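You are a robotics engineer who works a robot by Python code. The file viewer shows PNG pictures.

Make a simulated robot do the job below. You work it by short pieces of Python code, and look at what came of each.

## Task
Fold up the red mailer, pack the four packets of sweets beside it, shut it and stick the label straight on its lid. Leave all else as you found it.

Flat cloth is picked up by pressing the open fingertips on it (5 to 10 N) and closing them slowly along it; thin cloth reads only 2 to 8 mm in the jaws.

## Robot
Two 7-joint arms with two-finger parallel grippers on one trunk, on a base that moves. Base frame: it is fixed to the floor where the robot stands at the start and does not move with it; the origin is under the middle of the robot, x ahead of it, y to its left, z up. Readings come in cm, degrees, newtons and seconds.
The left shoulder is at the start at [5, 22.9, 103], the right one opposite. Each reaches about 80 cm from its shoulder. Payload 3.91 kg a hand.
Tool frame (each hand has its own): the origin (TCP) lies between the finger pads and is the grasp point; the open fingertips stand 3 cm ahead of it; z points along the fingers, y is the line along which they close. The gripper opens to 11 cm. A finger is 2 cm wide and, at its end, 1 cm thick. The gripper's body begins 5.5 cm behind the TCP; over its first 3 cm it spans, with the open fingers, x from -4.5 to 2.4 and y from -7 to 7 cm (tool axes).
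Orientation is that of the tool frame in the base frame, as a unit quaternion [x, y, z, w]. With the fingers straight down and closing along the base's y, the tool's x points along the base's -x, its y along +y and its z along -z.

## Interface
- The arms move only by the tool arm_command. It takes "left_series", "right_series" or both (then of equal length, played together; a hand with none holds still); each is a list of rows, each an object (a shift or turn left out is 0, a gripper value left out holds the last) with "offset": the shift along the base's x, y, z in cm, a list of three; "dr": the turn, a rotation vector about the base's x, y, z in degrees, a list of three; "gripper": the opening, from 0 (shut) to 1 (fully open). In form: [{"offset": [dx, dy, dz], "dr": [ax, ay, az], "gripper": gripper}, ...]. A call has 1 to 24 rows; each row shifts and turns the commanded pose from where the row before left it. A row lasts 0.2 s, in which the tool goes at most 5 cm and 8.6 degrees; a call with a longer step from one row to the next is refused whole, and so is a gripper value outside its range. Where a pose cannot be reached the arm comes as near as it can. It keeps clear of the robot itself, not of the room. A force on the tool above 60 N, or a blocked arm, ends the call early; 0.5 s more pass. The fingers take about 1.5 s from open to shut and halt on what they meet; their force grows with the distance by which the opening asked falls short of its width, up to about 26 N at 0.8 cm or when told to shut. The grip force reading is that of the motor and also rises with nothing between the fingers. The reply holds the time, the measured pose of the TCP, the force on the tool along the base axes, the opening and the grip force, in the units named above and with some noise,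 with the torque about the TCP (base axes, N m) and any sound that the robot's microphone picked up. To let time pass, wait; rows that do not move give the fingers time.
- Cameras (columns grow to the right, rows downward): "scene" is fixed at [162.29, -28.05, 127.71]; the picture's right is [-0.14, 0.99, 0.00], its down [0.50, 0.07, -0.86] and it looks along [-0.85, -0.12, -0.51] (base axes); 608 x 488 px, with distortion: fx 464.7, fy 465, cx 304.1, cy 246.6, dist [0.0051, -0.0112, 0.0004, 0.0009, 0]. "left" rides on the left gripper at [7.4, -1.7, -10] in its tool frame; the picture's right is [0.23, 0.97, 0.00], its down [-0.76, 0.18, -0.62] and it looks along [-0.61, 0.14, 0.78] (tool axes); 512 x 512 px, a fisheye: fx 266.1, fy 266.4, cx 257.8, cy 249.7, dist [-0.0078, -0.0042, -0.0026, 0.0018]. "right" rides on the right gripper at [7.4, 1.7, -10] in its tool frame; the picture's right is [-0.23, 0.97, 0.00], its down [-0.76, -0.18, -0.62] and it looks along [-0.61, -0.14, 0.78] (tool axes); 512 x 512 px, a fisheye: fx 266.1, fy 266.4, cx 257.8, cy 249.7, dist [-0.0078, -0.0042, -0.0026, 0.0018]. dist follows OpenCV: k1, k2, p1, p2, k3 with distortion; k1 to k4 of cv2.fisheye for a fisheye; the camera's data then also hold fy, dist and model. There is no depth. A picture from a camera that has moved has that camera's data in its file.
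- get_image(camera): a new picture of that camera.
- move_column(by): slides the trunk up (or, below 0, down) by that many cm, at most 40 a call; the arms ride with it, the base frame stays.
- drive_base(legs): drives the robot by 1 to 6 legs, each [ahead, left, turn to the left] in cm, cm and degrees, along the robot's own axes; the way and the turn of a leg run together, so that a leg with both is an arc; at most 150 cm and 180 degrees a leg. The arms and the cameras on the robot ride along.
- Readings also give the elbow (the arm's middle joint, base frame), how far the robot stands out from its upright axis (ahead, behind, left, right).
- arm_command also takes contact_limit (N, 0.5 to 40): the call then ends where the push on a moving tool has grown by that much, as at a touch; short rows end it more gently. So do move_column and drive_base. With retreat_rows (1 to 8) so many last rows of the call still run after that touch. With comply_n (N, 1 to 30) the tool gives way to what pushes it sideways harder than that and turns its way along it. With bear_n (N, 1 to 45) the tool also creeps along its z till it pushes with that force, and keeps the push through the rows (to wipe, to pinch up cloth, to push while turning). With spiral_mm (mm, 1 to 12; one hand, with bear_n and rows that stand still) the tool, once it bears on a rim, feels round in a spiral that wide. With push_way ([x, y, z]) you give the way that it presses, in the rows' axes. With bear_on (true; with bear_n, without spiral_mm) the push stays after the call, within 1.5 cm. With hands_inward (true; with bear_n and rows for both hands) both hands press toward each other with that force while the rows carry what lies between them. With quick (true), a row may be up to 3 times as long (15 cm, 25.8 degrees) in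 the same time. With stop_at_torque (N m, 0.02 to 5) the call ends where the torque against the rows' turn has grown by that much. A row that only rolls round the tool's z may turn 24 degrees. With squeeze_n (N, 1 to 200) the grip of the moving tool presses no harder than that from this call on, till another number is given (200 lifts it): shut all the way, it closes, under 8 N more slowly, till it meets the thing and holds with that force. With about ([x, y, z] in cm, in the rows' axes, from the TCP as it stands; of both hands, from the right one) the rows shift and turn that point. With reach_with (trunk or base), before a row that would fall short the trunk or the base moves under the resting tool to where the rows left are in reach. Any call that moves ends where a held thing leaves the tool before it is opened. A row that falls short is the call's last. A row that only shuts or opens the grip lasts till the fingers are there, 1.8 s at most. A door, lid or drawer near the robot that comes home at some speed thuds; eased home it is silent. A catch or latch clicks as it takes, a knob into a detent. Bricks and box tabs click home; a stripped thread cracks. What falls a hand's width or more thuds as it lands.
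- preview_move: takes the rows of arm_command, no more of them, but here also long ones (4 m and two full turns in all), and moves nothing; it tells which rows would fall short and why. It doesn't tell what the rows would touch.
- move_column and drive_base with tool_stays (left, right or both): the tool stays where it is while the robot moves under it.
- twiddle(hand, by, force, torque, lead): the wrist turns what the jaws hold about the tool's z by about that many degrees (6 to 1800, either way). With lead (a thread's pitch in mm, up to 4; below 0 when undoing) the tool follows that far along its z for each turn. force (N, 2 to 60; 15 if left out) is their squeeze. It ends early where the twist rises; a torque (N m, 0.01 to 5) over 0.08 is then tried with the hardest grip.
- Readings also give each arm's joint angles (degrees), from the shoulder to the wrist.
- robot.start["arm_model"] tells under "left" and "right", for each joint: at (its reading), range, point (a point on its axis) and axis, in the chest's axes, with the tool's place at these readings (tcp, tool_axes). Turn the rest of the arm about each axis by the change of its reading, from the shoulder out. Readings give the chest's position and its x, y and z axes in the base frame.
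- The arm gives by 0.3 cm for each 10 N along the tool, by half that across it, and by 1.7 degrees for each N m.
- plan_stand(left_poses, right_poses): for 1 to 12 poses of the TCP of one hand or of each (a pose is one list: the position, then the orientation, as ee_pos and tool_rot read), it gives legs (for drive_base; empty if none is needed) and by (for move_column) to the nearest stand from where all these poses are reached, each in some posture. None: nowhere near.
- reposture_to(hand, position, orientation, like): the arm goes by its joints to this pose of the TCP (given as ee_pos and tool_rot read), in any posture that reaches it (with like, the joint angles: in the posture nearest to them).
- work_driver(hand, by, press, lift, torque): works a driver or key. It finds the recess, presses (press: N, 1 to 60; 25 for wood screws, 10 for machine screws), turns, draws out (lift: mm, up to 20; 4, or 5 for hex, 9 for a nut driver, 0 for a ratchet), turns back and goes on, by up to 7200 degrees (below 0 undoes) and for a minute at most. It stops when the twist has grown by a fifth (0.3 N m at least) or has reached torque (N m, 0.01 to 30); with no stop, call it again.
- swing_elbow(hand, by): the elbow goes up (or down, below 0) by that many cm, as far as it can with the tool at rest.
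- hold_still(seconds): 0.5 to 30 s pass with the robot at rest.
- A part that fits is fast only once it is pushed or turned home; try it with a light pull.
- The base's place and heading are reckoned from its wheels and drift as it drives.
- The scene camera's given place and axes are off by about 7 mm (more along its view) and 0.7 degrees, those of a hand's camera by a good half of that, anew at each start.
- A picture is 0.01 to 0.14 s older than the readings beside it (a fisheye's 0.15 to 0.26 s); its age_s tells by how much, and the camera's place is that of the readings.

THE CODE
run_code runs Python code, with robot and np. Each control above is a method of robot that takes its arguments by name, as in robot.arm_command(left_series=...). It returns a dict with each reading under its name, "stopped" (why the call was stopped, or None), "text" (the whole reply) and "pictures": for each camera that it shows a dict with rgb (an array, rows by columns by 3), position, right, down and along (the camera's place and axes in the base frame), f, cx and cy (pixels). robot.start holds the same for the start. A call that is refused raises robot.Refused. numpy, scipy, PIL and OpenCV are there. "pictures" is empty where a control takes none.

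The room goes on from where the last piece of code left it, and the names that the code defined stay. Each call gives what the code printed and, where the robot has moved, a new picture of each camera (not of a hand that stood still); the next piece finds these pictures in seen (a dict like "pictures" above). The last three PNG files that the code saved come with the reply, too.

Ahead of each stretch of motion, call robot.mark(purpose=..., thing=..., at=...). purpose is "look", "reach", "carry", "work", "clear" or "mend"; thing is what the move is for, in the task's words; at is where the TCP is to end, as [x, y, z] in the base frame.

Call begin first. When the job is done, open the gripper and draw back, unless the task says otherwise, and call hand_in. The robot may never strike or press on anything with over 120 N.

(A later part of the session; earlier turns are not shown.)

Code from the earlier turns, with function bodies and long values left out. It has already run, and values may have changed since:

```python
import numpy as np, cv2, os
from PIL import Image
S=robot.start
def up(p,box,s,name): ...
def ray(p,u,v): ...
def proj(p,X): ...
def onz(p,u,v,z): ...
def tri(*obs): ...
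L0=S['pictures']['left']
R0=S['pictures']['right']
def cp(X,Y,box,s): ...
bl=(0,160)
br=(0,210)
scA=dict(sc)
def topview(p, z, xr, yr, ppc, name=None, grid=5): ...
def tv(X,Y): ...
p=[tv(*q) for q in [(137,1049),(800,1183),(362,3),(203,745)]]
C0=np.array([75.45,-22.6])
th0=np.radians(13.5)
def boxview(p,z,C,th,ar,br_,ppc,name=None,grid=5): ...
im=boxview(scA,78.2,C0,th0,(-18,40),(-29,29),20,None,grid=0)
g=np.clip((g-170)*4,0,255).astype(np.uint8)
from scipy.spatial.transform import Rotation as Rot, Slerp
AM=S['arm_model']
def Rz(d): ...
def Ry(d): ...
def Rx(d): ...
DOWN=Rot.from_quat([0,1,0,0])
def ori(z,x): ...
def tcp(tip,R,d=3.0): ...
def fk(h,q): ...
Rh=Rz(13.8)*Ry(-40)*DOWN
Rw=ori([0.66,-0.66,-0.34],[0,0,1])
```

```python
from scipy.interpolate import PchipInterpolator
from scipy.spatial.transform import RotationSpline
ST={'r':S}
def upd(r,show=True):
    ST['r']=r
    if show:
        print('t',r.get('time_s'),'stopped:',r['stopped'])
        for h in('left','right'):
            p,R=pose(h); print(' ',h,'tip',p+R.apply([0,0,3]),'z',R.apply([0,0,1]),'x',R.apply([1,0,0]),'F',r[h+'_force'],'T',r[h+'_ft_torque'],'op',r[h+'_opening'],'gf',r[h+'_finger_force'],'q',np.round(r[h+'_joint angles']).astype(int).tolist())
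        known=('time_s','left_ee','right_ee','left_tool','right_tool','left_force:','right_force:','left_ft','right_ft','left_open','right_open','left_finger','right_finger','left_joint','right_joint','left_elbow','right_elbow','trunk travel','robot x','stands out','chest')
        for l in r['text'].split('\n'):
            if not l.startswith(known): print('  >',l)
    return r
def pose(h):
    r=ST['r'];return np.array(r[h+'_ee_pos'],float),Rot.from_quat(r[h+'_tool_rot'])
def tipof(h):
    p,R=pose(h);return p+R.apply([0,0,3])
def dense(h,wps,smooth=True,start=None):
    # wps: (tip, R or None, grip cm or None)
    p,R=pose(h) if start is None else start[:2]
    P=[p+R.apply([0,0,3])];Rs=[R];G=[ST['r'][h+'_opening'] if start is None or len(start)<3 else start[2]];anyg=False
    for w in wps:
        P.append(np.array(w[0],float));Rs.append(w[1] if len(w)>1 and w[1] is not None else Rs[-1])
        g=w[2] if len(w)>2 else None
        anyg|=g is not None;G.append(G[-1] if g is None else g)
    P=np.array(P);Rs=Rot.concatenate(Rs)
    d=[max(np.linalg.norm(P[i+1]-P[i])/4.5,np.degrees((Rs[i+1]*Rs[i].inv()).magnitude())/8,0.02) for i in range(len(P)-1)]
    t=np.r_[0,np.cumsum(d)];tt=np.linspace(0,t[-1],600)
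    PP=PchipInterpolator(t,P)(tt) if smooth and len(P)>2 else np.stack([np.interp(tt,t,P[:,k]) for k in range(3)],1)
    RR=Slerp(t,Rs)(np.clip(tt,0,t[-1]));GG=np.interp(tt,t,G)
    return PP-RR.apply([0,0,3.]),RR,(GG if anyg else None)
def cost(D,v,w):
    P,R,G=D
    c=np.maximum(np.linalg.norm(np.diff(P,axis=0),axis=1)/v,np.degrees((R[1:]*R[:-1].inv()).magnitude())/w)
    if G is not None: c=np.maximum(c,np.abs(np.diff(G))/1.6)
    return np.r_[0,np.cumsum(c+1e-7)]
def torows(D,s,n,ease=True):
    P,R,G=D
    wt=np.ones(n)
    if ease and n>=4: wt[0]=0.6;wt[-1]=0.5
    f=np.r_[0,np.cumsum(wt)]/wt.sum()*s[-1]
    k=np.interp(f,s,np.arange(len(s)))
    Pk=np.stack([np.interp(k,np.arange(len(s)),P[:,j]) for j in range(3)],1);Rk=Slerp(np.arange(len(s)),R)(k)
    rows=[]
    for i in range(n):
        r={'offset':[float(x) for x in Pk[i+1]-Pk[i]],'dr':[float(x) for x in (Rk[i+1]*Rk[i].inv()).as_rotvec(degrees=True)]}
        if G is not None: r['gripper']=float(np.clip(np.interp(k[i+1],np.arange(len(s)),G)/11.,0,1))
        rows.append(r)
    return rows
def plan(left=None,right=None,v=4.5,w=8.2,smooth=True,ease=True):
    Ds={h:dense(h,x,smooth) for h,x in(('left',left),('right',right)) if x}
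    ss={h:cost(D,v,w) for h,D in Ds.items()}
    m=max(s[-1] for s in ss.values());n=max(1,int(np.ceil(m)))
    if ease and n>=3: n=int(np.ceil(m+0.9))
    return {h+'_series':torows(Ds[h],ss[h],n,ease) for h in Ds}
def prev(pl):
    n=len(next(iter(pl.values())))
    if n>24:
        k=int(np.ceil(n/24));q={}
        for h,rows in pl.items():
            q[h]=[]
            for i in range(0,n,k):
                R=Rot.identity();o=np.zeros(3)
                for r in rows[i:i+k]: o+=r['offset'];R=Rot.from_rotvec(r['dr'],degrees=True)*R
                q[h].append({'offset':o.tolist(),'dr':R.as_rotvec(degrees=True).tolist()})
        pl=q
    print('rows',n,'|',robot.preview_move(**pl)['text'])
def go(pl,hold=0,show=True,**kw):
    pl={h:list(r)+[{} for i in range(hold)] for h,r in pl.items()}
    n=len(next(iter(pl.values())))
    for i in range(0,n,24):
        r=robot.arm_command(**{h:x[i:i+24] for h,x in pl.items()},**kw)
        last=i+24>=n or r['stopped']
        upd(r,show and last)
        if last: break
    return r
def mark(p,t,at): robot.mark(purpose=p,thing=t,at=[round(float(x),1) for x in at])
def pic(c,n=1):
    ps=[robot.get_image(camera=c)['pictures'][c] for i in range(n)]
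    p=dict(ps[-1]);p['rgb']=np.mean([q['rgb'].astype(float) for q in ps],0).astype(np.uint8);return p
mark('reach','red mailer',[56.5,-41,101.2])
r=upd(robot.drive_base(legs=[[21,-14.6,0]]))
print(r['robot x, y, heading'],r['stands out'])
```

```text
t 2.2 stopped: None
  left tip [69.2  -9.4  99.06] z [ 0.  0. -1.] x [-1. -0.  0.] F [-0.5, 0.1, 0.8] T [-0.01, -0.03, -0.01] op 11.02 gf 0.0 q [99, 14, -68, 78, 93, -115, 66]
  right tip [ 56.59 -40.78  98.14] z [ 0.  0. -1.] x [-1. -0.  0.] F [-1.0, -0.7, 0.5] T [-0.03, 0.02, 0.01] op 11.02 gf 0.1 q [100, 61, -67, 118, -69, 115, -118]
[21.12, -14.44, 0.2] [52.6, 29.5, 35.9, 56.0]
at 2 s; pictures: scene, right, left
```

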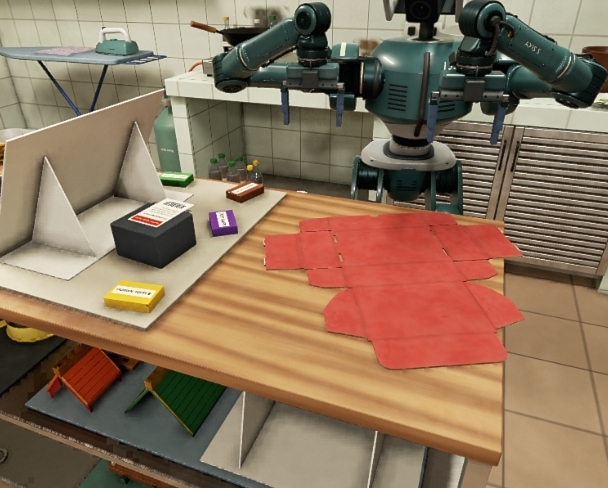

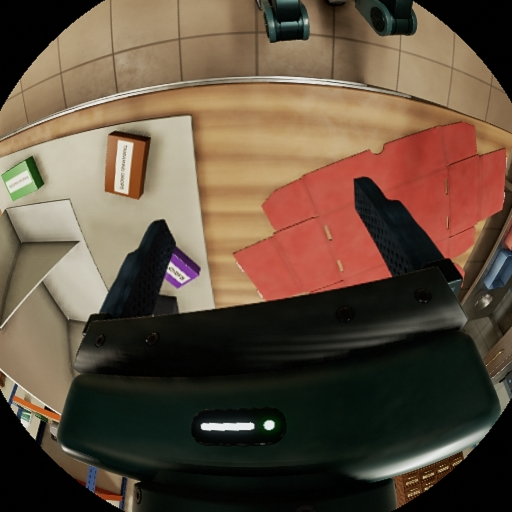

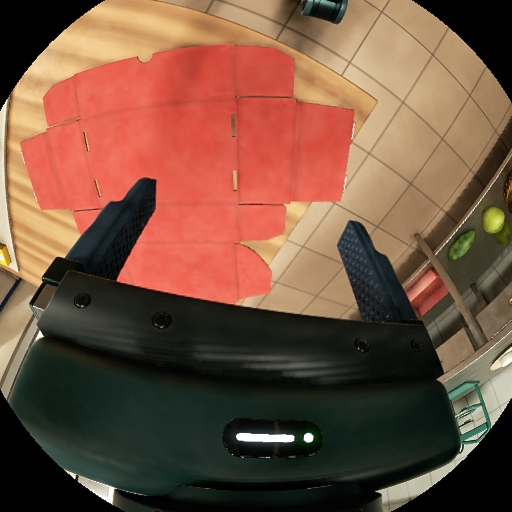

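```python
L1=pic('left',3);R1=pic('right',3);SC1=pic('scene',4)
th0=np.radians(13.8)
boxview(L1,78.2,C0,th0,(-18,30),(-29,29),20,'a.png');
boxview(R1,78.2,C0,th0,(-18,30),(-29,29),20,'b.png');
up(R1,(0,110,230,320),5,'c.png')
BOX={'C':C0.copy(),'th':13.8,'z':78.2}
def B(a,b,h): 
    t=np.radians(BOX['th']);return np.array([BOX['C'][0]+a*np.cos(t)-b*np.sin(t),BOX['C'][1]+a*np.sin(t)+b*np.cos(t),BOX['z']+h])
def Binv(X):
    t=np.radians(BOX['th']);d=np.array(X[:2])-BOX['C'];return np.array([d[0]*np.cos(t)+d[1]*np.sin(t),-d[0]*np.sin(t)+d[1]*np.cos(t),X[2]-BOX['z']])
Rw=ori([0.64,-0.68,-0.36],[0,0,-1])
pl=plan(right=[(B(-2,-5.5,2.5),Rh,5.0)],left=[([80,6,90],Rw,0)])
prev(pl)
```

```text
rows 11 | every row is in reach
at 2 s; pictures: scene, a.png, b.png, c.png
```

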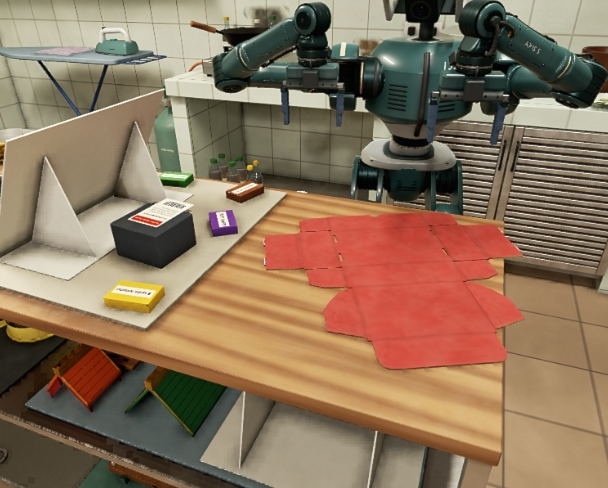

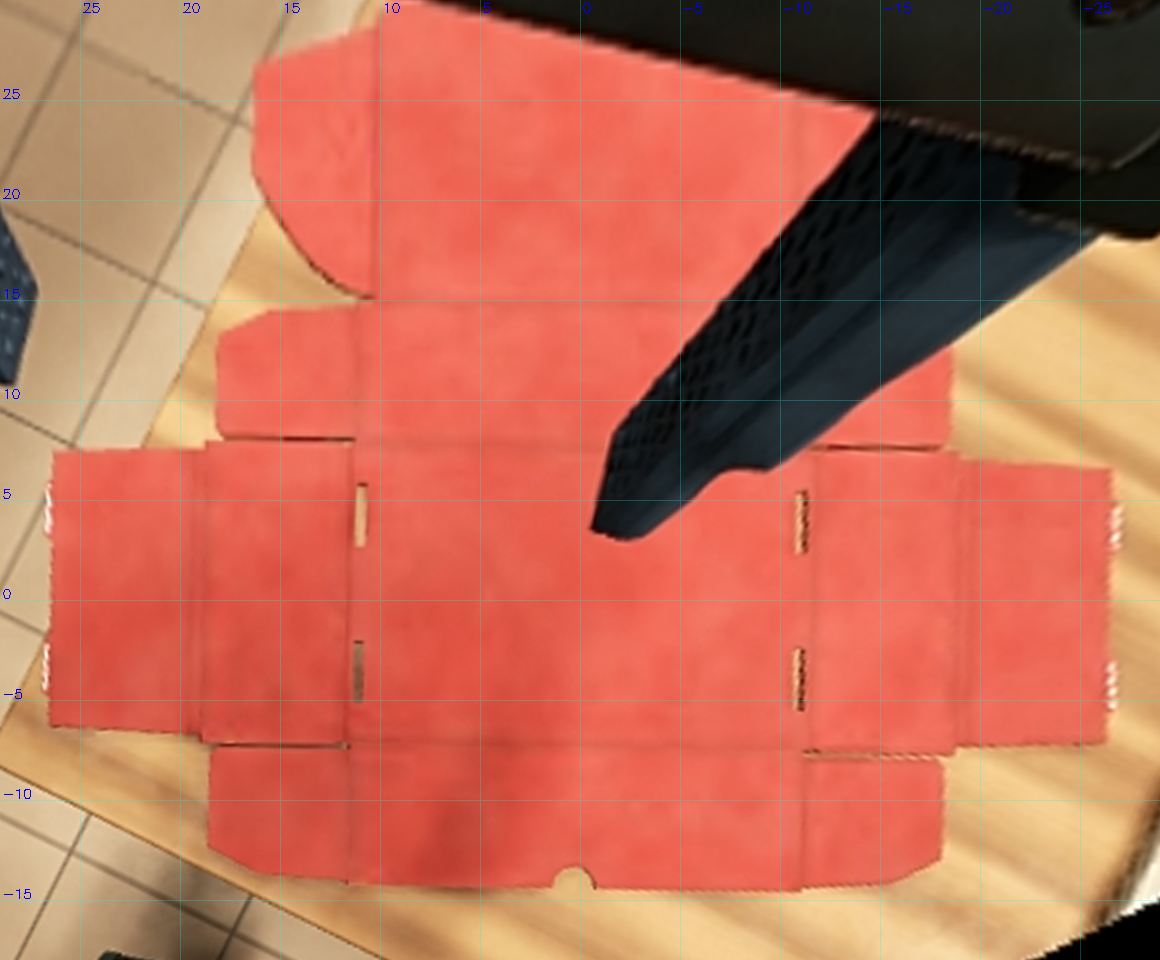

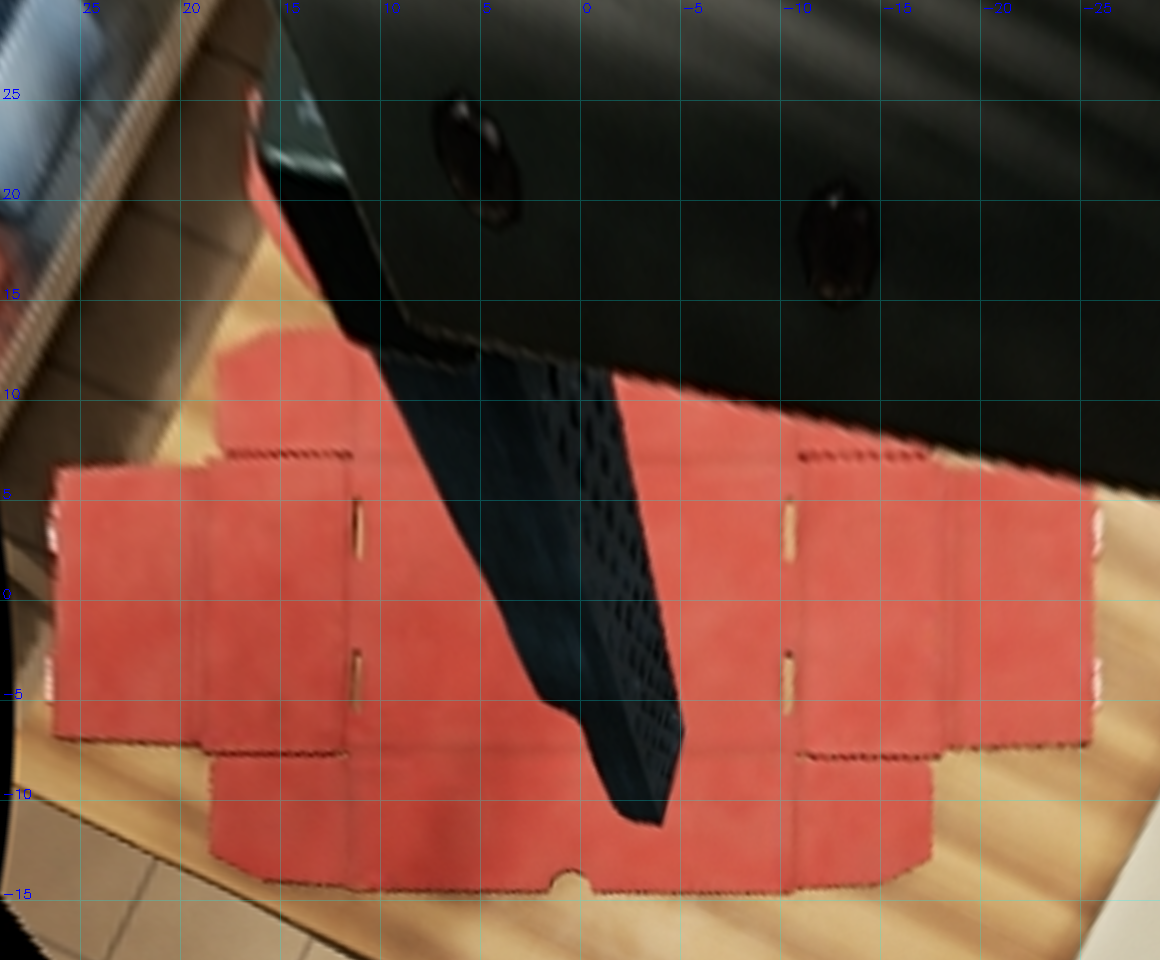

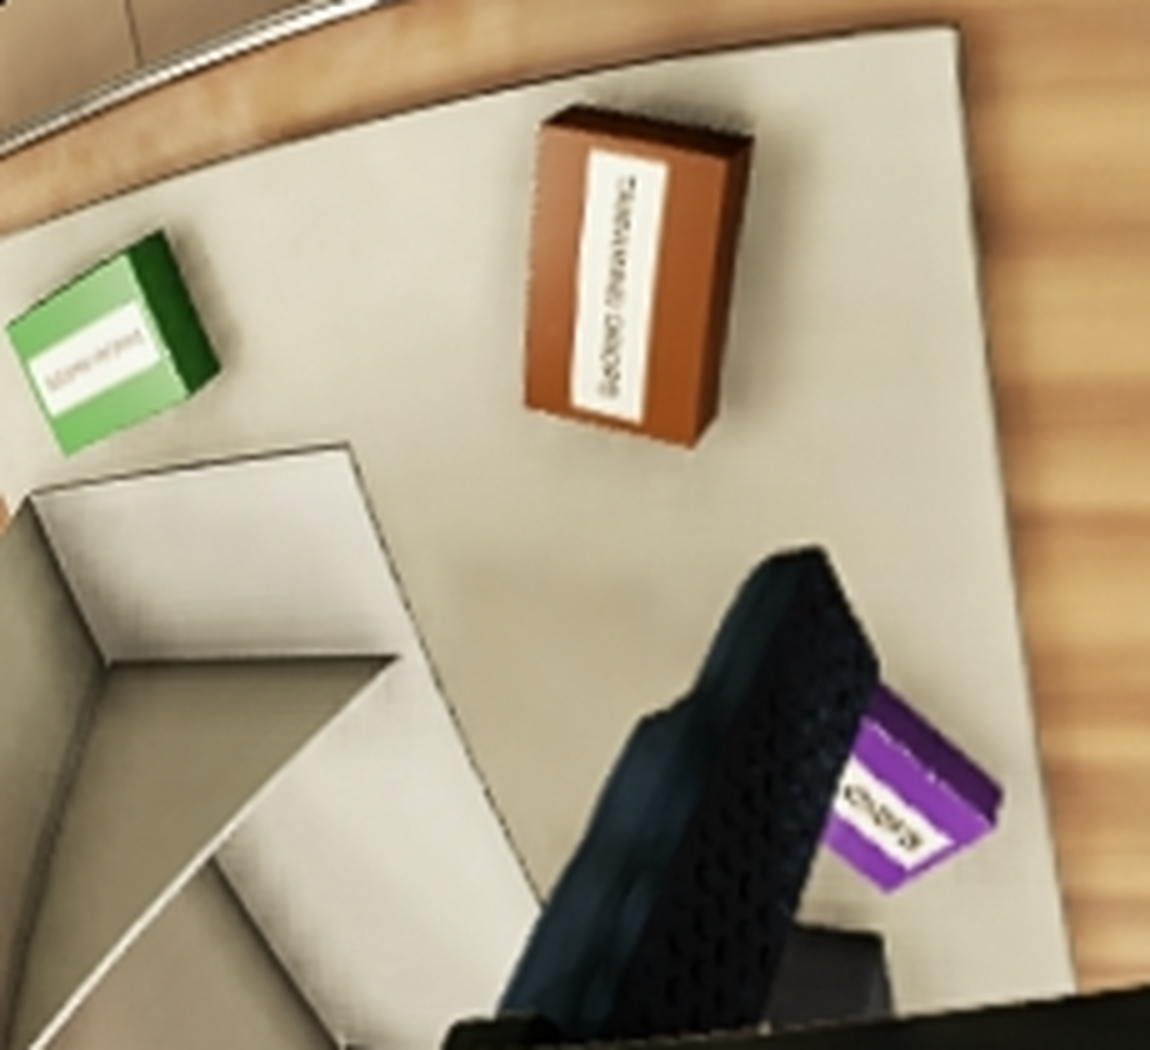

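```python
BOX.update(C=np.array([75.5,-22.4]),th=13.1)
Rh=Rz(13.1)*Ry(-40)*DOWN
def Rside(yawf,dn,x=(0,0,-1)):
    # left hand pointing to -y, yawed forward by yawf, pitched down by dn
    y=np.radians(yawf);d=np.radians(dn)
    return ori([np.cos(d)*np.sin(y),-np.cos(d)*np.cos(y),-np.sin(d)],x)
Bn=lambda a,b,h: np.array([68.3+a,-14.7+b,78.2+h])
for yf in (30,40,50):
    pl=plan(left=[([84,9,88],Rside(yf,20),0),(Bn(22.5,18,-1.5),None),(Bn(22.5,14.5,-1.5),None)])
    prev(pl)
arc=[(Bn(7.35+16*np.cos(np.radians(t)),12,16*np.sin(np.radians(t))),Rside(45*(1-t/110),20+t/10)) for t in range(15,121,15)]
prev(plan(left=[([84,9,88],Rside(45,20),0),(Bn(22.5,14.5,-1.5),None)]+arc))
prev(plan(right=[(B(-2,-5.5,2.5),Rh,5.0),(B(-2,-5.5,0.6),Rh),(Bn(-2,-5.5,0.6),Ry(-40)*DOWN)]))
```

```text
rows 16 | every row is in reach
rows 16 | every row is in reach
rows 15 | every row is in reach
rows 23 | every row is in reach
rows 11 | every row is in reach
at 2 s; pictures: scene
```

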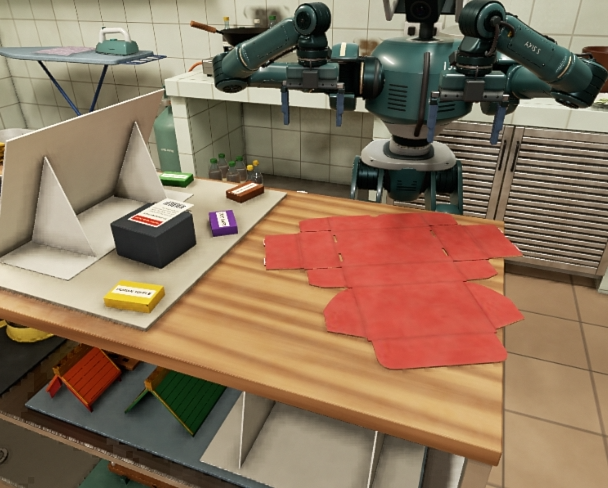

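```python
mark('reach','red mailer',tcp(B(-2,-5.5,0.6),Rh))
go(plan(right=[(B(-2,-5.5,2.2),Rh,5.0)],left=[([87,6,86],Rside(38,20),0)]))
go(plan(right=[(B(-2,-5.5,-0.6),Rh)],v=0.3,ease=False),contact_limit=4)
```

```text
t 5.0 stopped: None
  left tip [87.01  5.72 86.1 ] z [ 0.58 -0.74 -0.34] x [-0.21  0.27 -0.94] F [-0.2, -0.8, -1.1] T [-0.01, 0.04, -0.01] op 0.0 gf 20.3 q [56, 47, -51, 74, 116, -42, -56]
  right tip [ 74.92 -28.31  80.2 ] z [ 0.62  0.15 -0.77] x [-0.75 -0.17 -0.64] F [0.4, -0.3, -0.5] T [0.04, -0.02, -0.01] op 4.98 gf 0.2 q [77, 47, -86, 116, -135, 68, -117]
  > left joints allow a turn about the tool's z of: [120.0, -250.0]
  > right joints allow a turn about the tool's z of: [330.0, -90.0]
t 7.0 stopped: stopped in row 8 (right hand): the force on the tool changed by as much as was asked; the commanded pose now lies on the row's line, as far along as the tool got
  left tip [87.01  5.72 86.13] z [ 0.58 -0.74 -0.34] x [-0.21  0.27 -0.94] F [0.2, -0.1, -0.4] T [0.0, -0.03, -0.04] op 0.0 gf 20.5 q [56, 47, -51, 74, 116, -42, -56]
  right tip [ 74.77 -28.25  78.95] z [ 0.62  0.15 -0.77] x [-0.75 -0.18 -0.64] F [0.6, 0.1, 1.2] T [-0.03, 0.0, 0.02] op 4.99 gf 0.1 q [76, 47, -87, 115, -137, 66, -116]
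  > right joints allow a turn about the tool's z of: [330.0, -90.0]
  > stopped in row 8 (right hand): the force on the tool changed by as much as was asked; the commanded pose now lies on the row's line, as far along as the tool got
at 7 s; pictures: scene, right, left
```

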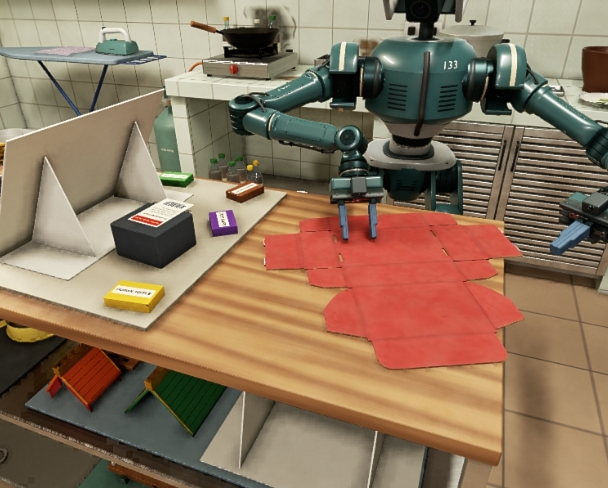

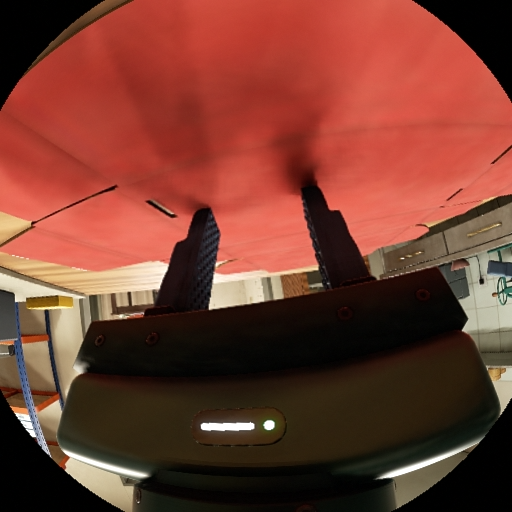

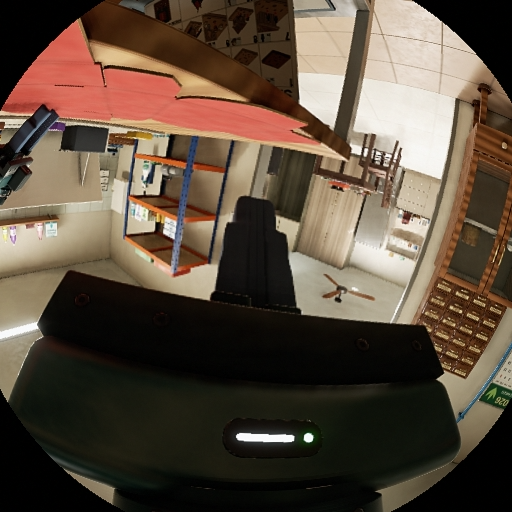

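```python
L2=pic('left',3)
up(L2,(0,0,380,170),3.5,'a.png'); print(L2['position'])
up(pic('right',3),(100,150,400,300),4,'b.png')
```

```text
[76.57 16.38 83.72]
at 7 s; pictures: a.png, b.png
```

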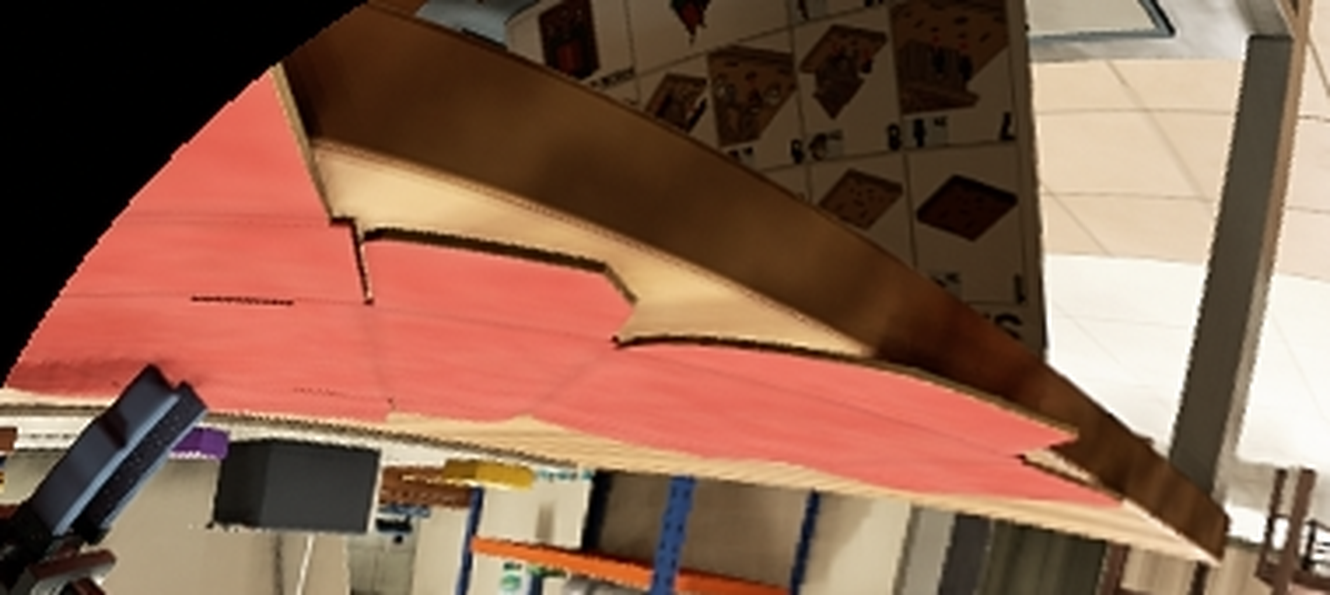

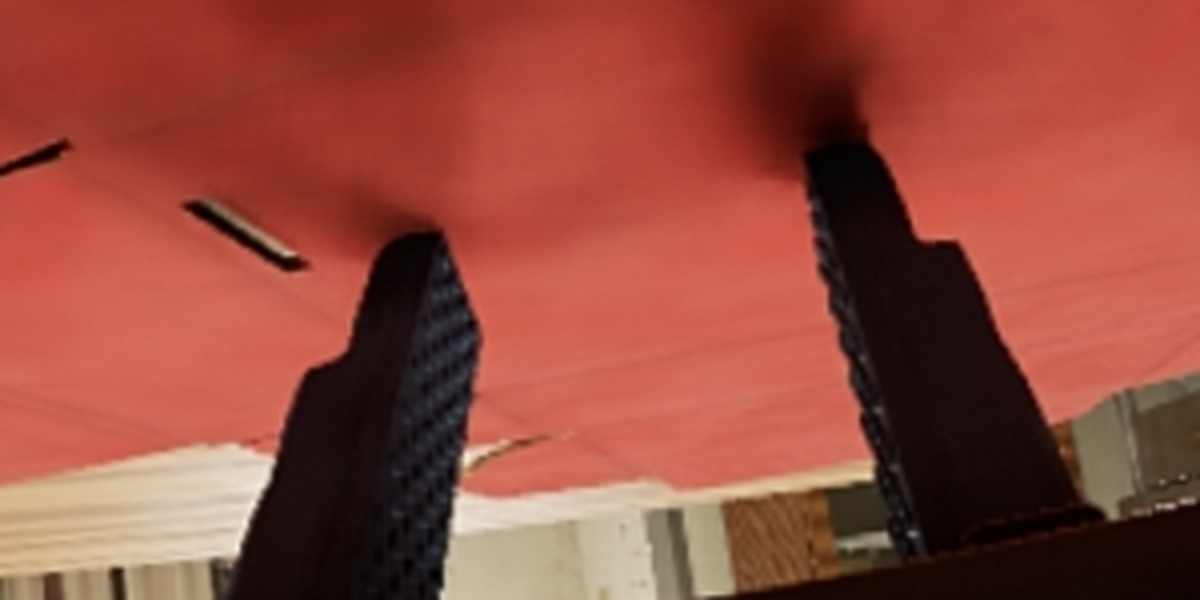

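```python
Rh0=Ry(-40)*DOWN
tgt=np.array([66.3,-20.2,tipof('right')[2]])
mark('work','red mailer',tcp(tgt,Rh0))
pl=plan(right=[(tgt,Rh0)],v=1.1,w=3)
pl['right_series']=[{},{}]+pl['right_series']
try:
    go(pl,hold=1,bear_n=7,push_way=[0,0,-1],bear_on=True)
except robot.Refused as e: print('refused',e)
SC2=pic('scene',4)
boxview(SC2,78.2,np.array([68.3,-14.7]),0,(-18,40),(-29,29),18,'a.png');
```

```text
t 10.3 stopped: None
  left tip [87.08  5.74 86.1 ] z [ 0.58 -0.74 -0.34] x [-0.21  0.27 -0.94] F [0.0, -0.2, -0.3] T [0.0, 0.0, 0.03] op 0.0 gf 19.8 q [56, 47, -51, 74, 116, -42, -56]
  right tip [ 66.43 -20.21  79.03] z [ 0.66 -0.   -0.76] x [-0.76  0.   -0.66] F [2.6, -3.1, 7.2] T [-0.05, -0.16, -0.05] op 4.96 gf 0.1 q [72, 28, -89, 124, -148, 96, -87]
  > right_still pressing with: 7
  > right joints allow a turn about the tool's z of: [280.0, -140.0]
at 10 s; pictures: scene, right, a.png
```

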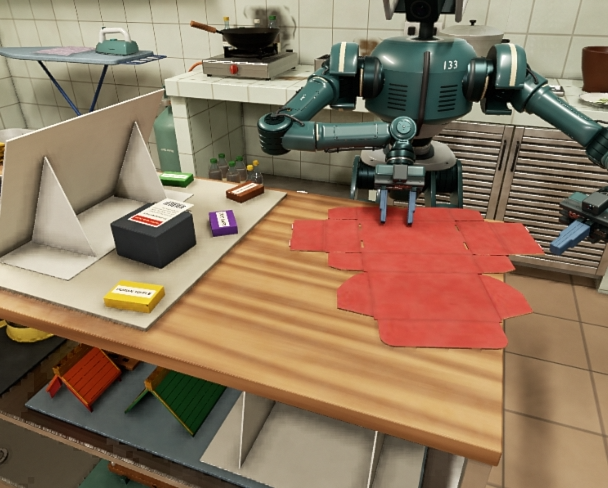

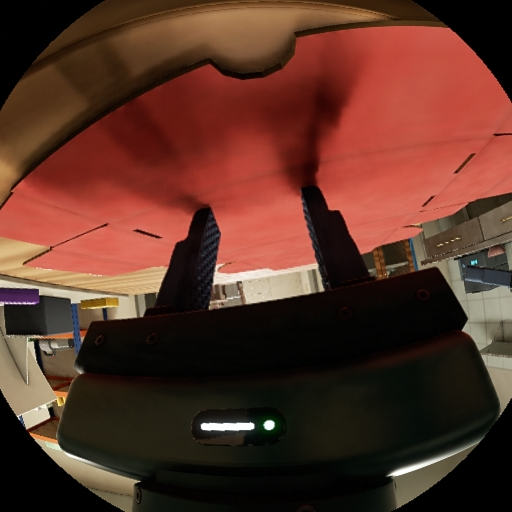

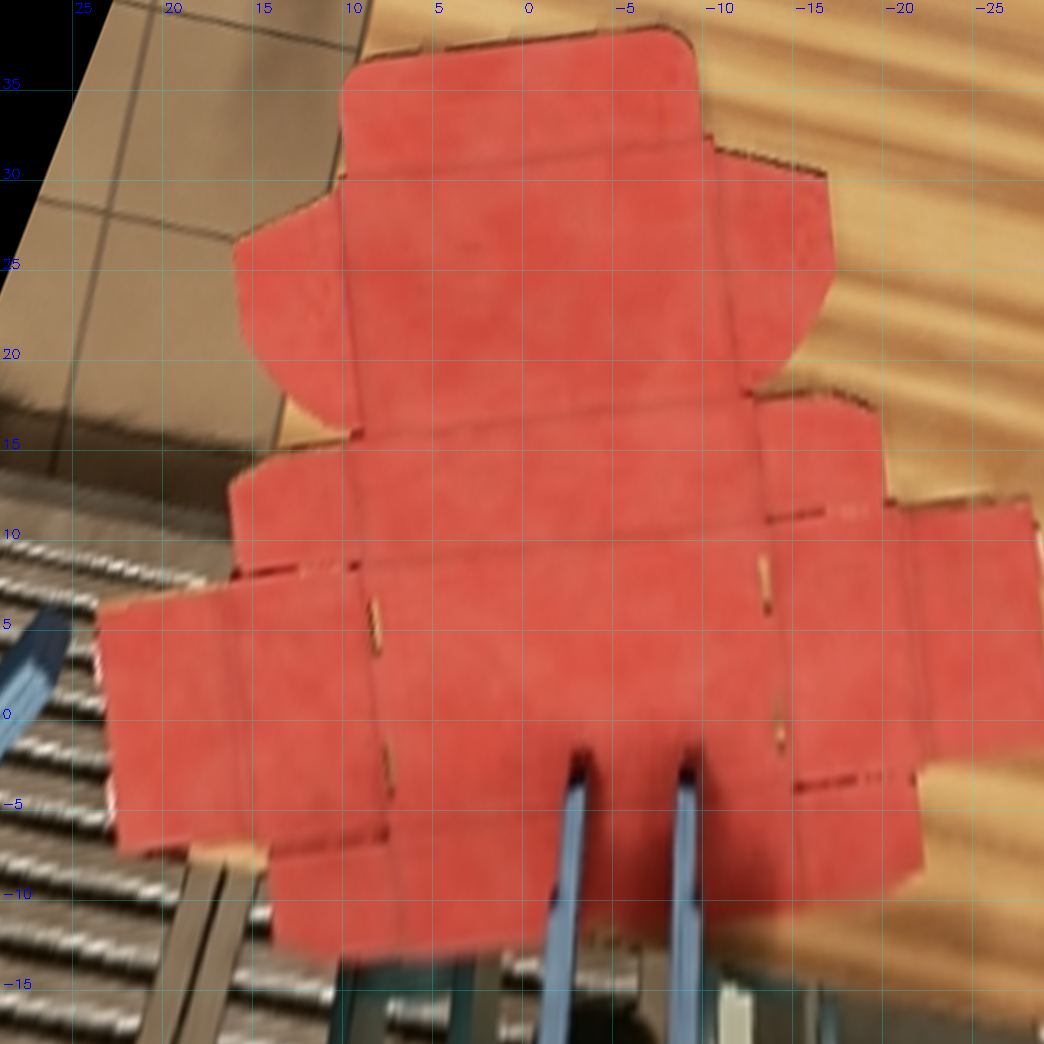

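```python
BOX.update(C=np.array([70.95,-17.5]),th=6.1,z=78.3)
def arcB(t,r,b): return B(7.35+r*np.cos(np.radians(t)),b,r*np.sin(np.radians(t)))
wp=[(B(22,19.5,1.5),Rside(33,20)),(B(23,18,-2.0),Rside(33,20)),(B(24,14.8,-2.2),None),(B(24,14.2,1.0),None),(arcB(14,17,12.5),Rside(30,18)),(arcB(28,17,11.5),Rside(26,18))]
pl=plan(left=wp,v=2.0,w=6);prev(pl)
mark('work','red mailer',tcp(wp[-1][0],wp[-1][1]))
if 'every row' in robot.preview_move(**pl)['text']:
    go(pl,hold=3)
    up(pic('scene',3),(280,130,608,370),3.5,'a.png')
```

```text
rows 14 | every row is in reach
t 13.7 stopped: None
  left tip [92.15 -3.47 86.23] z [ 0.42 -0.85 -0.32] x [-0.14  0.28 -0.95] F [2.7, 2.8, -1.3] T [-0.02, 0.01, 0.06] op 0.0 gf 20.5 q [66, 24, -49, 44, 118, -57, -72]
  right tip [ 66.41 -20.36  79.29] z [ 0.65 -0.01 -0.76] x [-0.76  0.01 -0.65] F [0.0, -3.3, 6.4] T [0.03, -0.11, -0.1] op 4.96 gf 0.1 q [73, 28, -88, 124, -147, 97, -87]
  > left_mean force: [2.04, 2.58, -0.75]
  > right_mean force: [-0.14, -3.06, 7.98]
  > right_still pressing with: 7
  > left joints allow a turn about the tool's z of: [100.0, -260.0]
at 14 s; pictures: scene, left, a.png
```

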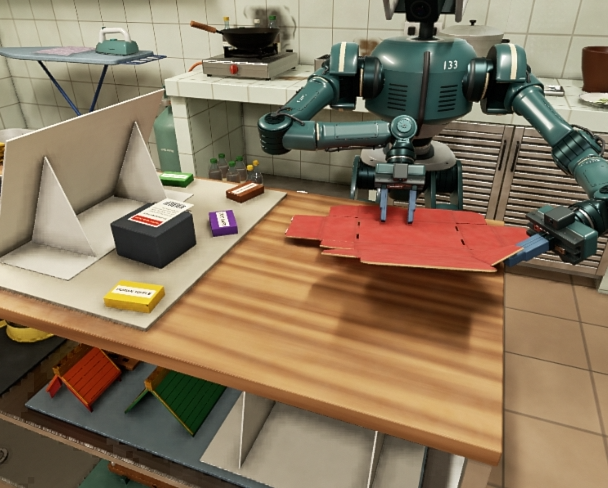

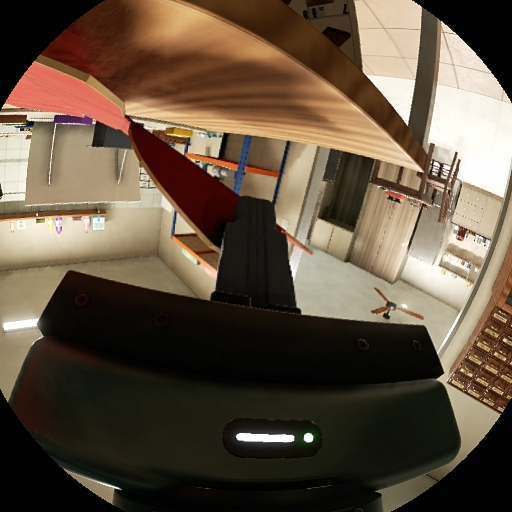

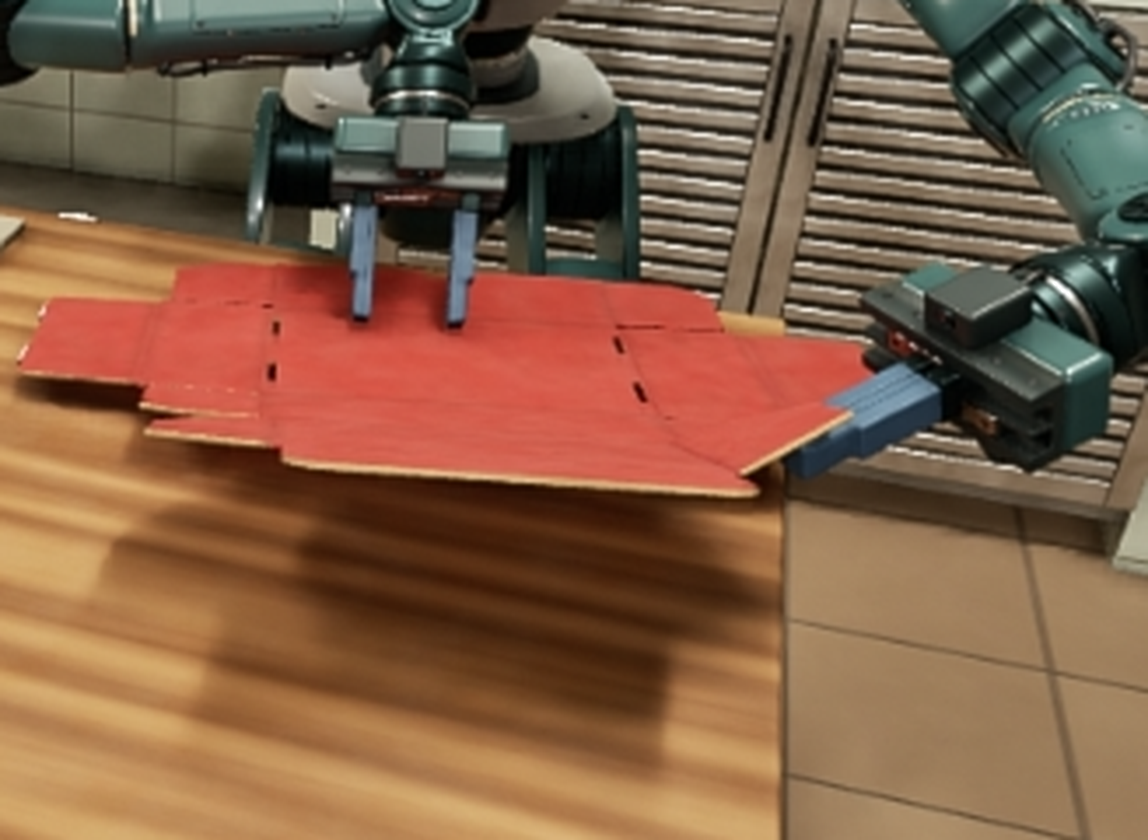

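```python
from scipy.optimize import least_squares
HA,HB=7.4,11.4
PAN={'base':(None,None,None,[(-HA,-HB),(HA,-HB),(HA,HB),(-HA,HB)]),
 'front':('base',(-HA,0),(0,1),[(-HA,-11.25),(-14.35,-11.25),(-14.35,11.25),(-HA,11.25)]),
 'back':('base',(HA,0),(0,-1),[(HA,-11.25),(14.45,-11.25),(14.45,11.25),(HA,11.25)]),
 'lid':('back',(14.45,0),(0,-1),[(14.45,-10.5),(28.85,-10.5),(28.85,10.5),(14.45,10.5)]),
 'flap':('lid',(28.85,0),(0,-1),[(28.85,-10),(34.2,-10),(35.2,-8.8),(35.2,8.8),(34.2,10),(28.85,10)])}
for s,n in((1,'L'),(-1,'R')):
    PAN['fe'+n]=('front',(0,s*11.25),(s,0),[(-7.65,s*11.25),(-14.15,s*11.25),(-13.95,s*15.7),(-12.6,s*18.25),(-7.65,s*18.25)])
    PAN['be'+n]=('back',(0,s*11.25),(s,0),[(7.65,s*11.25),(14.2,s*11.25),(14.0,s*15.7),(12.7,s*18.25),(7.65,s*18.25)])
    PAN['wing'+n]=('lid',(0,s*10.5),(s,0),[(14.6,s*10.5),(14.9,s*11.8),(17,s*14.1),(21,s*16.55),(26,s*16.55),(28.2,s*10.5)])
    PAN['out'+n]=('base',(0,s*HB),(s,0),[(-7.45,s*HB),(-7.45,s*18.55),(7.45,s*18.55),(7.45,s*HB)])
    PAN['strip'+n]=('out'+n,(0,s*18.55),(s,0),[(-7,s*18.55),(-7,s*19.3),(7,s*19.3),(7,s*18.55)])
    PAN['in'+n]=('strip'+n,(0,s*19.3),(s,0),[(-7,s*19.3),(-6.85,s*26.15),(6.85,s*26.15),(7,s*19.3)])
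def frames(st):
    R=(Rz(st['th'])*Ry(st.get('pitch',0))*Rx(st.get('roll',0))).as_matrix();F={'base':(R,np.array([st['x'],st['y'],st['z']]))}
    for n,(par,p,ax,poly) in PAN.items():
        if par is None: continue
        Rp,tp=F[par];ang=st.get(n,0)
        if n[:5]=='strip' and n not in st: ang=st.get('roll'+n[-1],0)/2
        if n[:2]=='in' and n not in st: ang=st.get('roll'+n[-1],0)/2
        Ri=Rot.from_rotvec(np.array([ax[0],ax[1],0.])*np.radians(ang)).as_matrix();p=np.array([p[0],p[1],0.])
        F[n]=(Rp@Ri,Rp@(p-Ri@p)+tp)
    return F
def mp(st,n,a,b,h=0,F=None):
    R,t=(F or frames(st))[n];return R@np.array([a,b,h])+t
def overlay(p,st,box,s,name,extra=None):
    im=np.array(up(p,box,s,name));F=frames(st)
    def dr(P,col):
        uv=(proj(p,P)+0.5-np.array(box[:2]))*s
        ok=(np.array(P)-p['position'])@p['along']>0.5
        for i in range(len(P)-1):
            if ok[i] and ok[i+1] and np.abs(uv[i:i+2]).max()<1e4: cv2.line(im,tuple(uv[i].round().astype(int).tolist()),tuple(uv[i+1].round().astype(int).tolist()),col,1,cv2.LINE_AA)
    for n,(par,_,_,poly) in PAN.items():
        Q=[mp(st,n,*q,F=F) for q in poly+[poly[0]]]
        dr(np.concatenate([np.linspace(Q[i],Q[i+1],12) for i in range(len(Q)-1)]),(0,255,255))
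    for sa in(1,-1):
        for sb in(1,-1): dr(np.linspace(mp(st,'base',sa*2.35,sb*10.95,F=F),mp(st,'base',sa*5.5,sb*10.95,F=F),4),(255,255,0))
    for P in extra or []: dr(np.array(P),(0,255,0))
    Image.fromarray(im).save(name)
def fit(st,free,obs,prior=0.02):
    def res(x):
        s=dict(st);s.update(zip(free,x));F=frames(s);r=[]
        for p,n,a,b,u,v in obs: r+=list(proj(p,mp(s,n,a,b,F=F))[0]-(u,v))
        return np.r_[r,prior*(x-x0)]
    x0=np.array([st.get(k,0) for k in free],float);o=least_squares(res,x0,loss='soft_l1')
    s=dict(st);s.update(zip(free,[float(x) for x in o.x]));print({k:round(s[k],2) for k in free},'res',np.round(res(o.x)[:2*len(obs)].reshape(-1,2),1).tolist());return s
SC3=pic('scene',4);bx=(280,130)
o=lambda n,a,b,X,Y,p=None,box=None,s=None:(p or CUR[0],n,a,b,*cp(X,Y,box or CUR[1],s or CUR[2]))
CUR=(SC3,bx,3.5)
obs=[o('base',-3.9,-10.95,276,328),o('base',3.9,-10.95,272,372),o('base',-3.9,10.95,619,345),o('base',3.9,10.95,640,392),
 o('inR',6.85,-26.15,19,372),o('inR',-6.85,-26.15,46,298),o('outL',-7.45,11.4,615,327),o('feL',-7.65,18.25,724,331),o('beR',12.7,-18.25,140,403),o('wingR',26,-16.55,146,430),o('flap',35.2,-9.7,284,460),o('flap',35.2,9.7,757,491),o('wingL',28.2,10.5,742,472),o('wingL',26,16.55,849,409)]
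M=dict(x=70.9,y=-17.6,z=78.3,th=3,pitch=-6,back=20,wingL=30)
M=fit(M,['x','y','z','th','pitch','roll','back','lid','wingL','front'],obs,0.1)
overlay(SC3,M,(280,130,608,370),3.5,'a.png')
```

```text
{'x': 70.25, 'y': -18.46, 'z': 78.81, 'th': 0.28, 'pitch': -6.87, 'roll': 0.56, 'back': 12.29, 'lid': 6.2, 'wingL': 29.56, 'front': 0.04} res [[-0.3, -0.4], [-0.3, -0.3], [-0.1, 0.1], [-0.2, 0.1], [-0.1, 0.7], [2.2, 0.4], [0.6, -0.2], [0.1, 0.0], [-0.7, -0.3], [-0.2, -0.2], [0.5, 0.1], [1.3, 0.1], [-1.6, -0.0], [-0.2, 0.1]]
at 14 s; pictures: a.png
```

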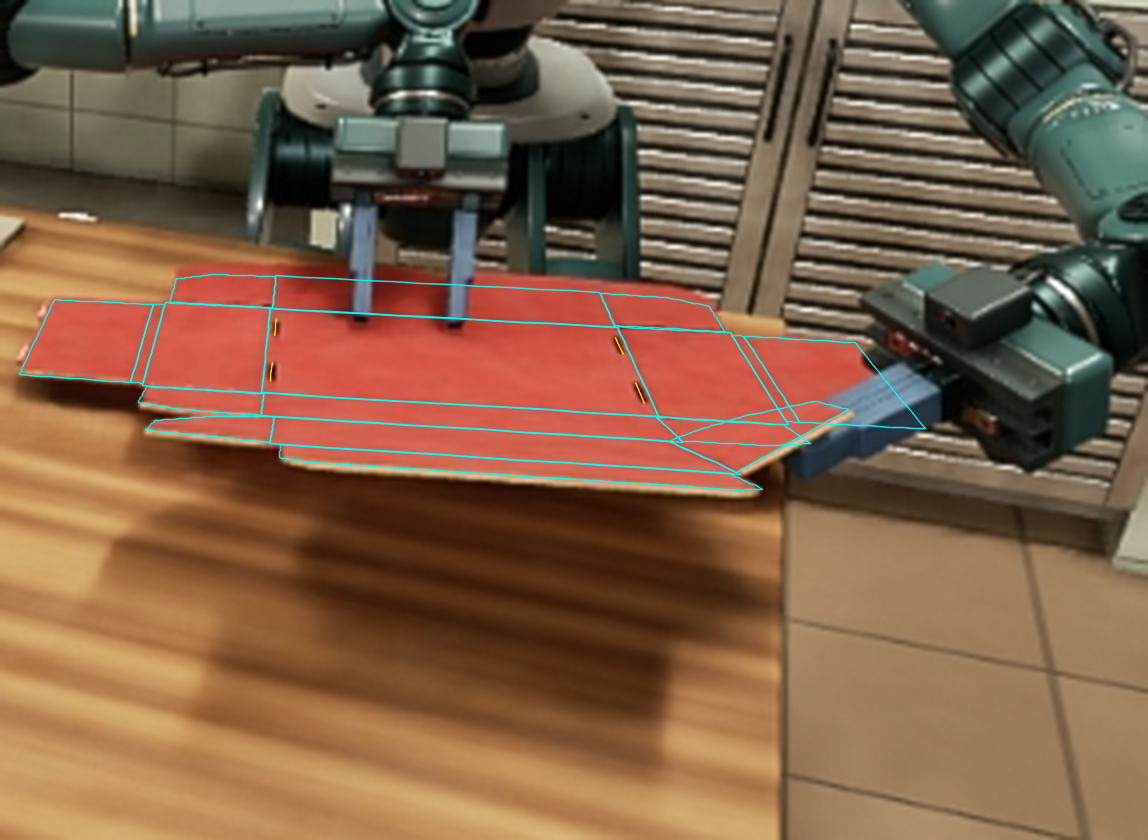

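```python
BOX.update(C=np.array([70.3,-18.35]),th=0.3,z=78.3)
wp=[(arcB(33,15.8,14.3),Rside(22,6)),(arcB(42,15,12),Rside(17,0)),(arcB(55,14,10.2),Rside(10,0)),(arcB(72,14,9.6),Rside(4,4)),(arcB(90,14,9.5),Rside(0,12))]
pl=plan(left=wp,v=2.2,w=6);prev(pl)
mark('work','red mailer',tcp(*wp[-1]))
if 'every row' in robot.preview_move(**pl)['text']:
    upd(robot.arm_command(right_series=[{},{},{}],bear_n=18,push_way=[0,0,-1],bear_on=True))
    go(pl,hold=3)
    SC4=pic('scene',3)
    M=dict(x=70.3,y=-18.35,z=78.25,th=0.3,back=90,lid=8,wingL=10)
    overlay(SC4,M,(280,60,608,300),3.5,'a.png')
```

```text
rows 11 | every row is in reach
t 14.5 stopped: None
  left tip [92.07 -3.52 86.3 ] z [ 0.42 -0.85 -0.31] x [-0.14  0.28 -0.95] F [1.7, 2.8, -1.1] T [0.05, 0.02, 0.09] op 0.0 gf 21.1 q [66, 23, -49, 44, 118, -57, -72]
  right tip [ 66.33 -20.21  79.12] z [ 0.66 -0.01 -0.75] x [-0.75  0.01 -0.66] F [0.2, -6.7, 18.0] T [-0.09, -0.24, -0.01] op 4.96 gf 0.0 q [73, 28, -89, 124, -148, 97, -87]
  > left_mean force: [1.88, 2.44, -1.57]
  > right_mean force: [-1.5, -5.18, 13.67]
  > right_still pressing with: 18
  > right joints allow a turn about the tool's z of: [280.0, -140.0]
t 18.1 stopped: None
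  left tip [77.46 -9.   92.47] z [-0.01 -0.98 -0.2 ] x [ 0.    0.2  -0.98] F [0.3, -0.3, 0.0] T [-0.02, -0.01, 0.02] op 0.0 gf 20.1 q [59, 31, -45, 70, 127, -71, -70]
  right tip [ 66.4  -20.24  78.87] z [ 0.66 -0.01 -0.75] x [-0.75  0.01 -0.66] F [0.2, -4.0, 17.8] T [-0.08, -0.23, -0.05] op 4.96 gf 0.0 q [72, 28, -89, 124, -149, 96, -86]
  > left_mean force: [-0.1, -0.1, 0.16]
  > right_mean force: [0.72, -3.94, 17.97]
  > right_still pressing with: 18
  > left joints allow a turn about the tool's z of: [110.0, -260.0]
at 18 s; pictures: scene, right, left, a.png
```

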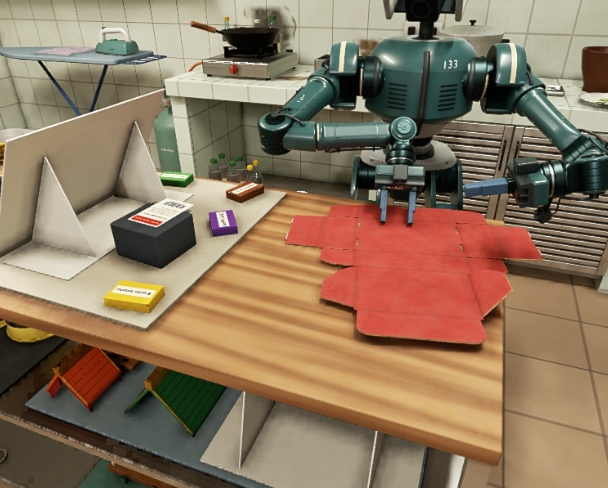

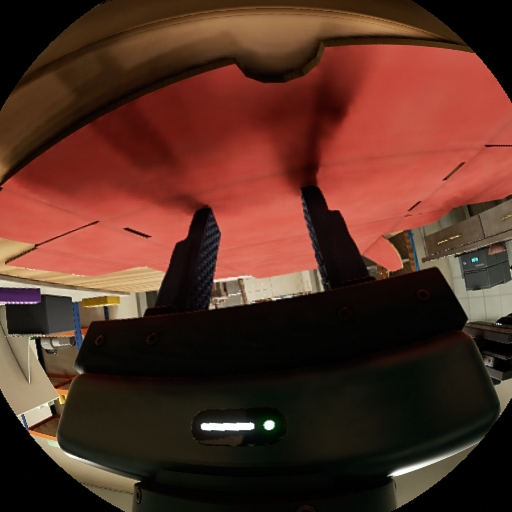

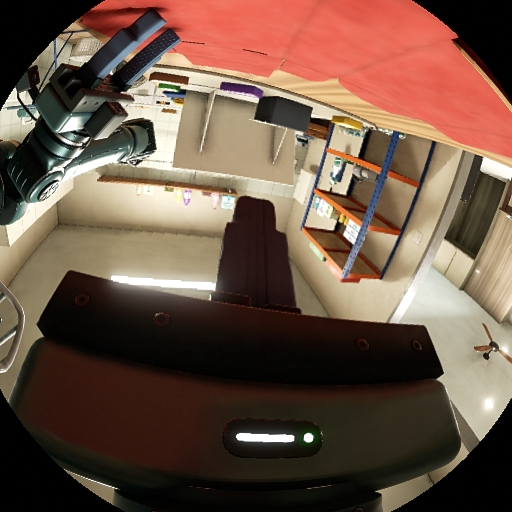

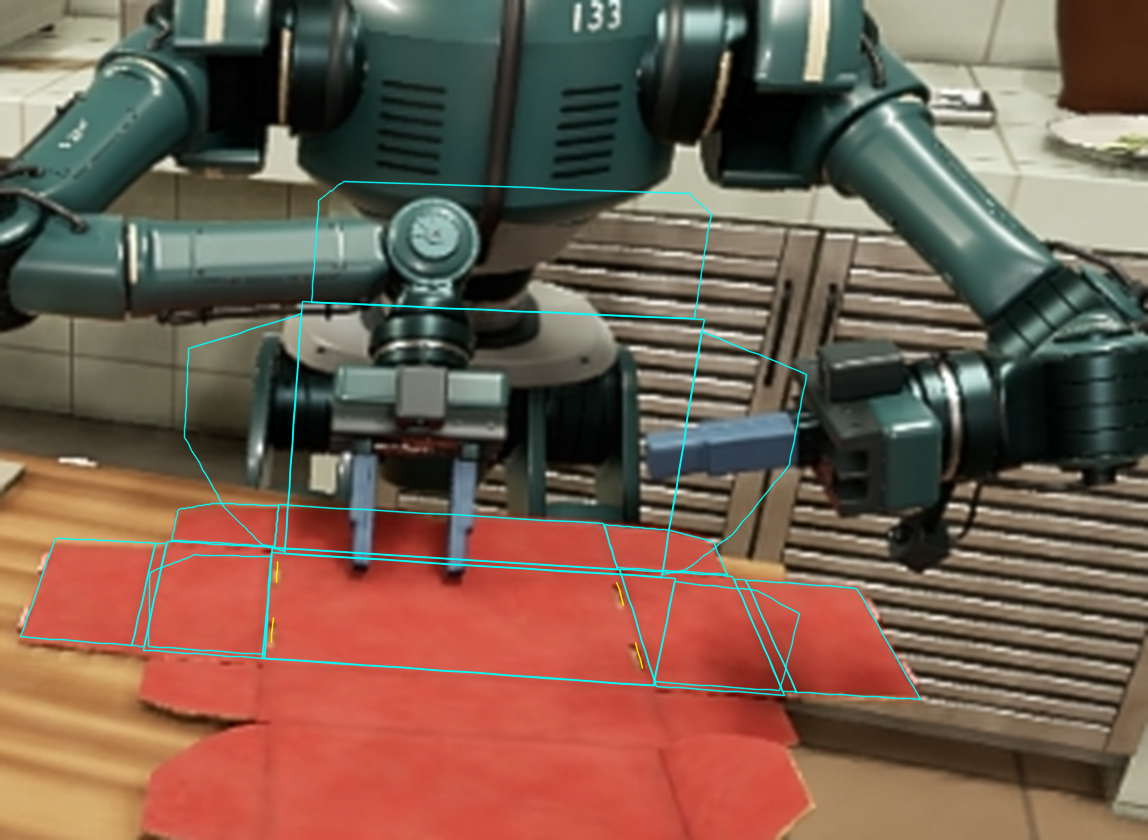

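```python
up(SC4,(270,190,560,360),4.4,'a.png')
L4=pic('left',3);R4=pic('right',3)
up(L4,(150,0,512,200),3.4,'b.png')
up(R4,(150,200,450,300),4,'c.png')
```

```text
at 18 s; pictures: a.png, b.png, c.png
```

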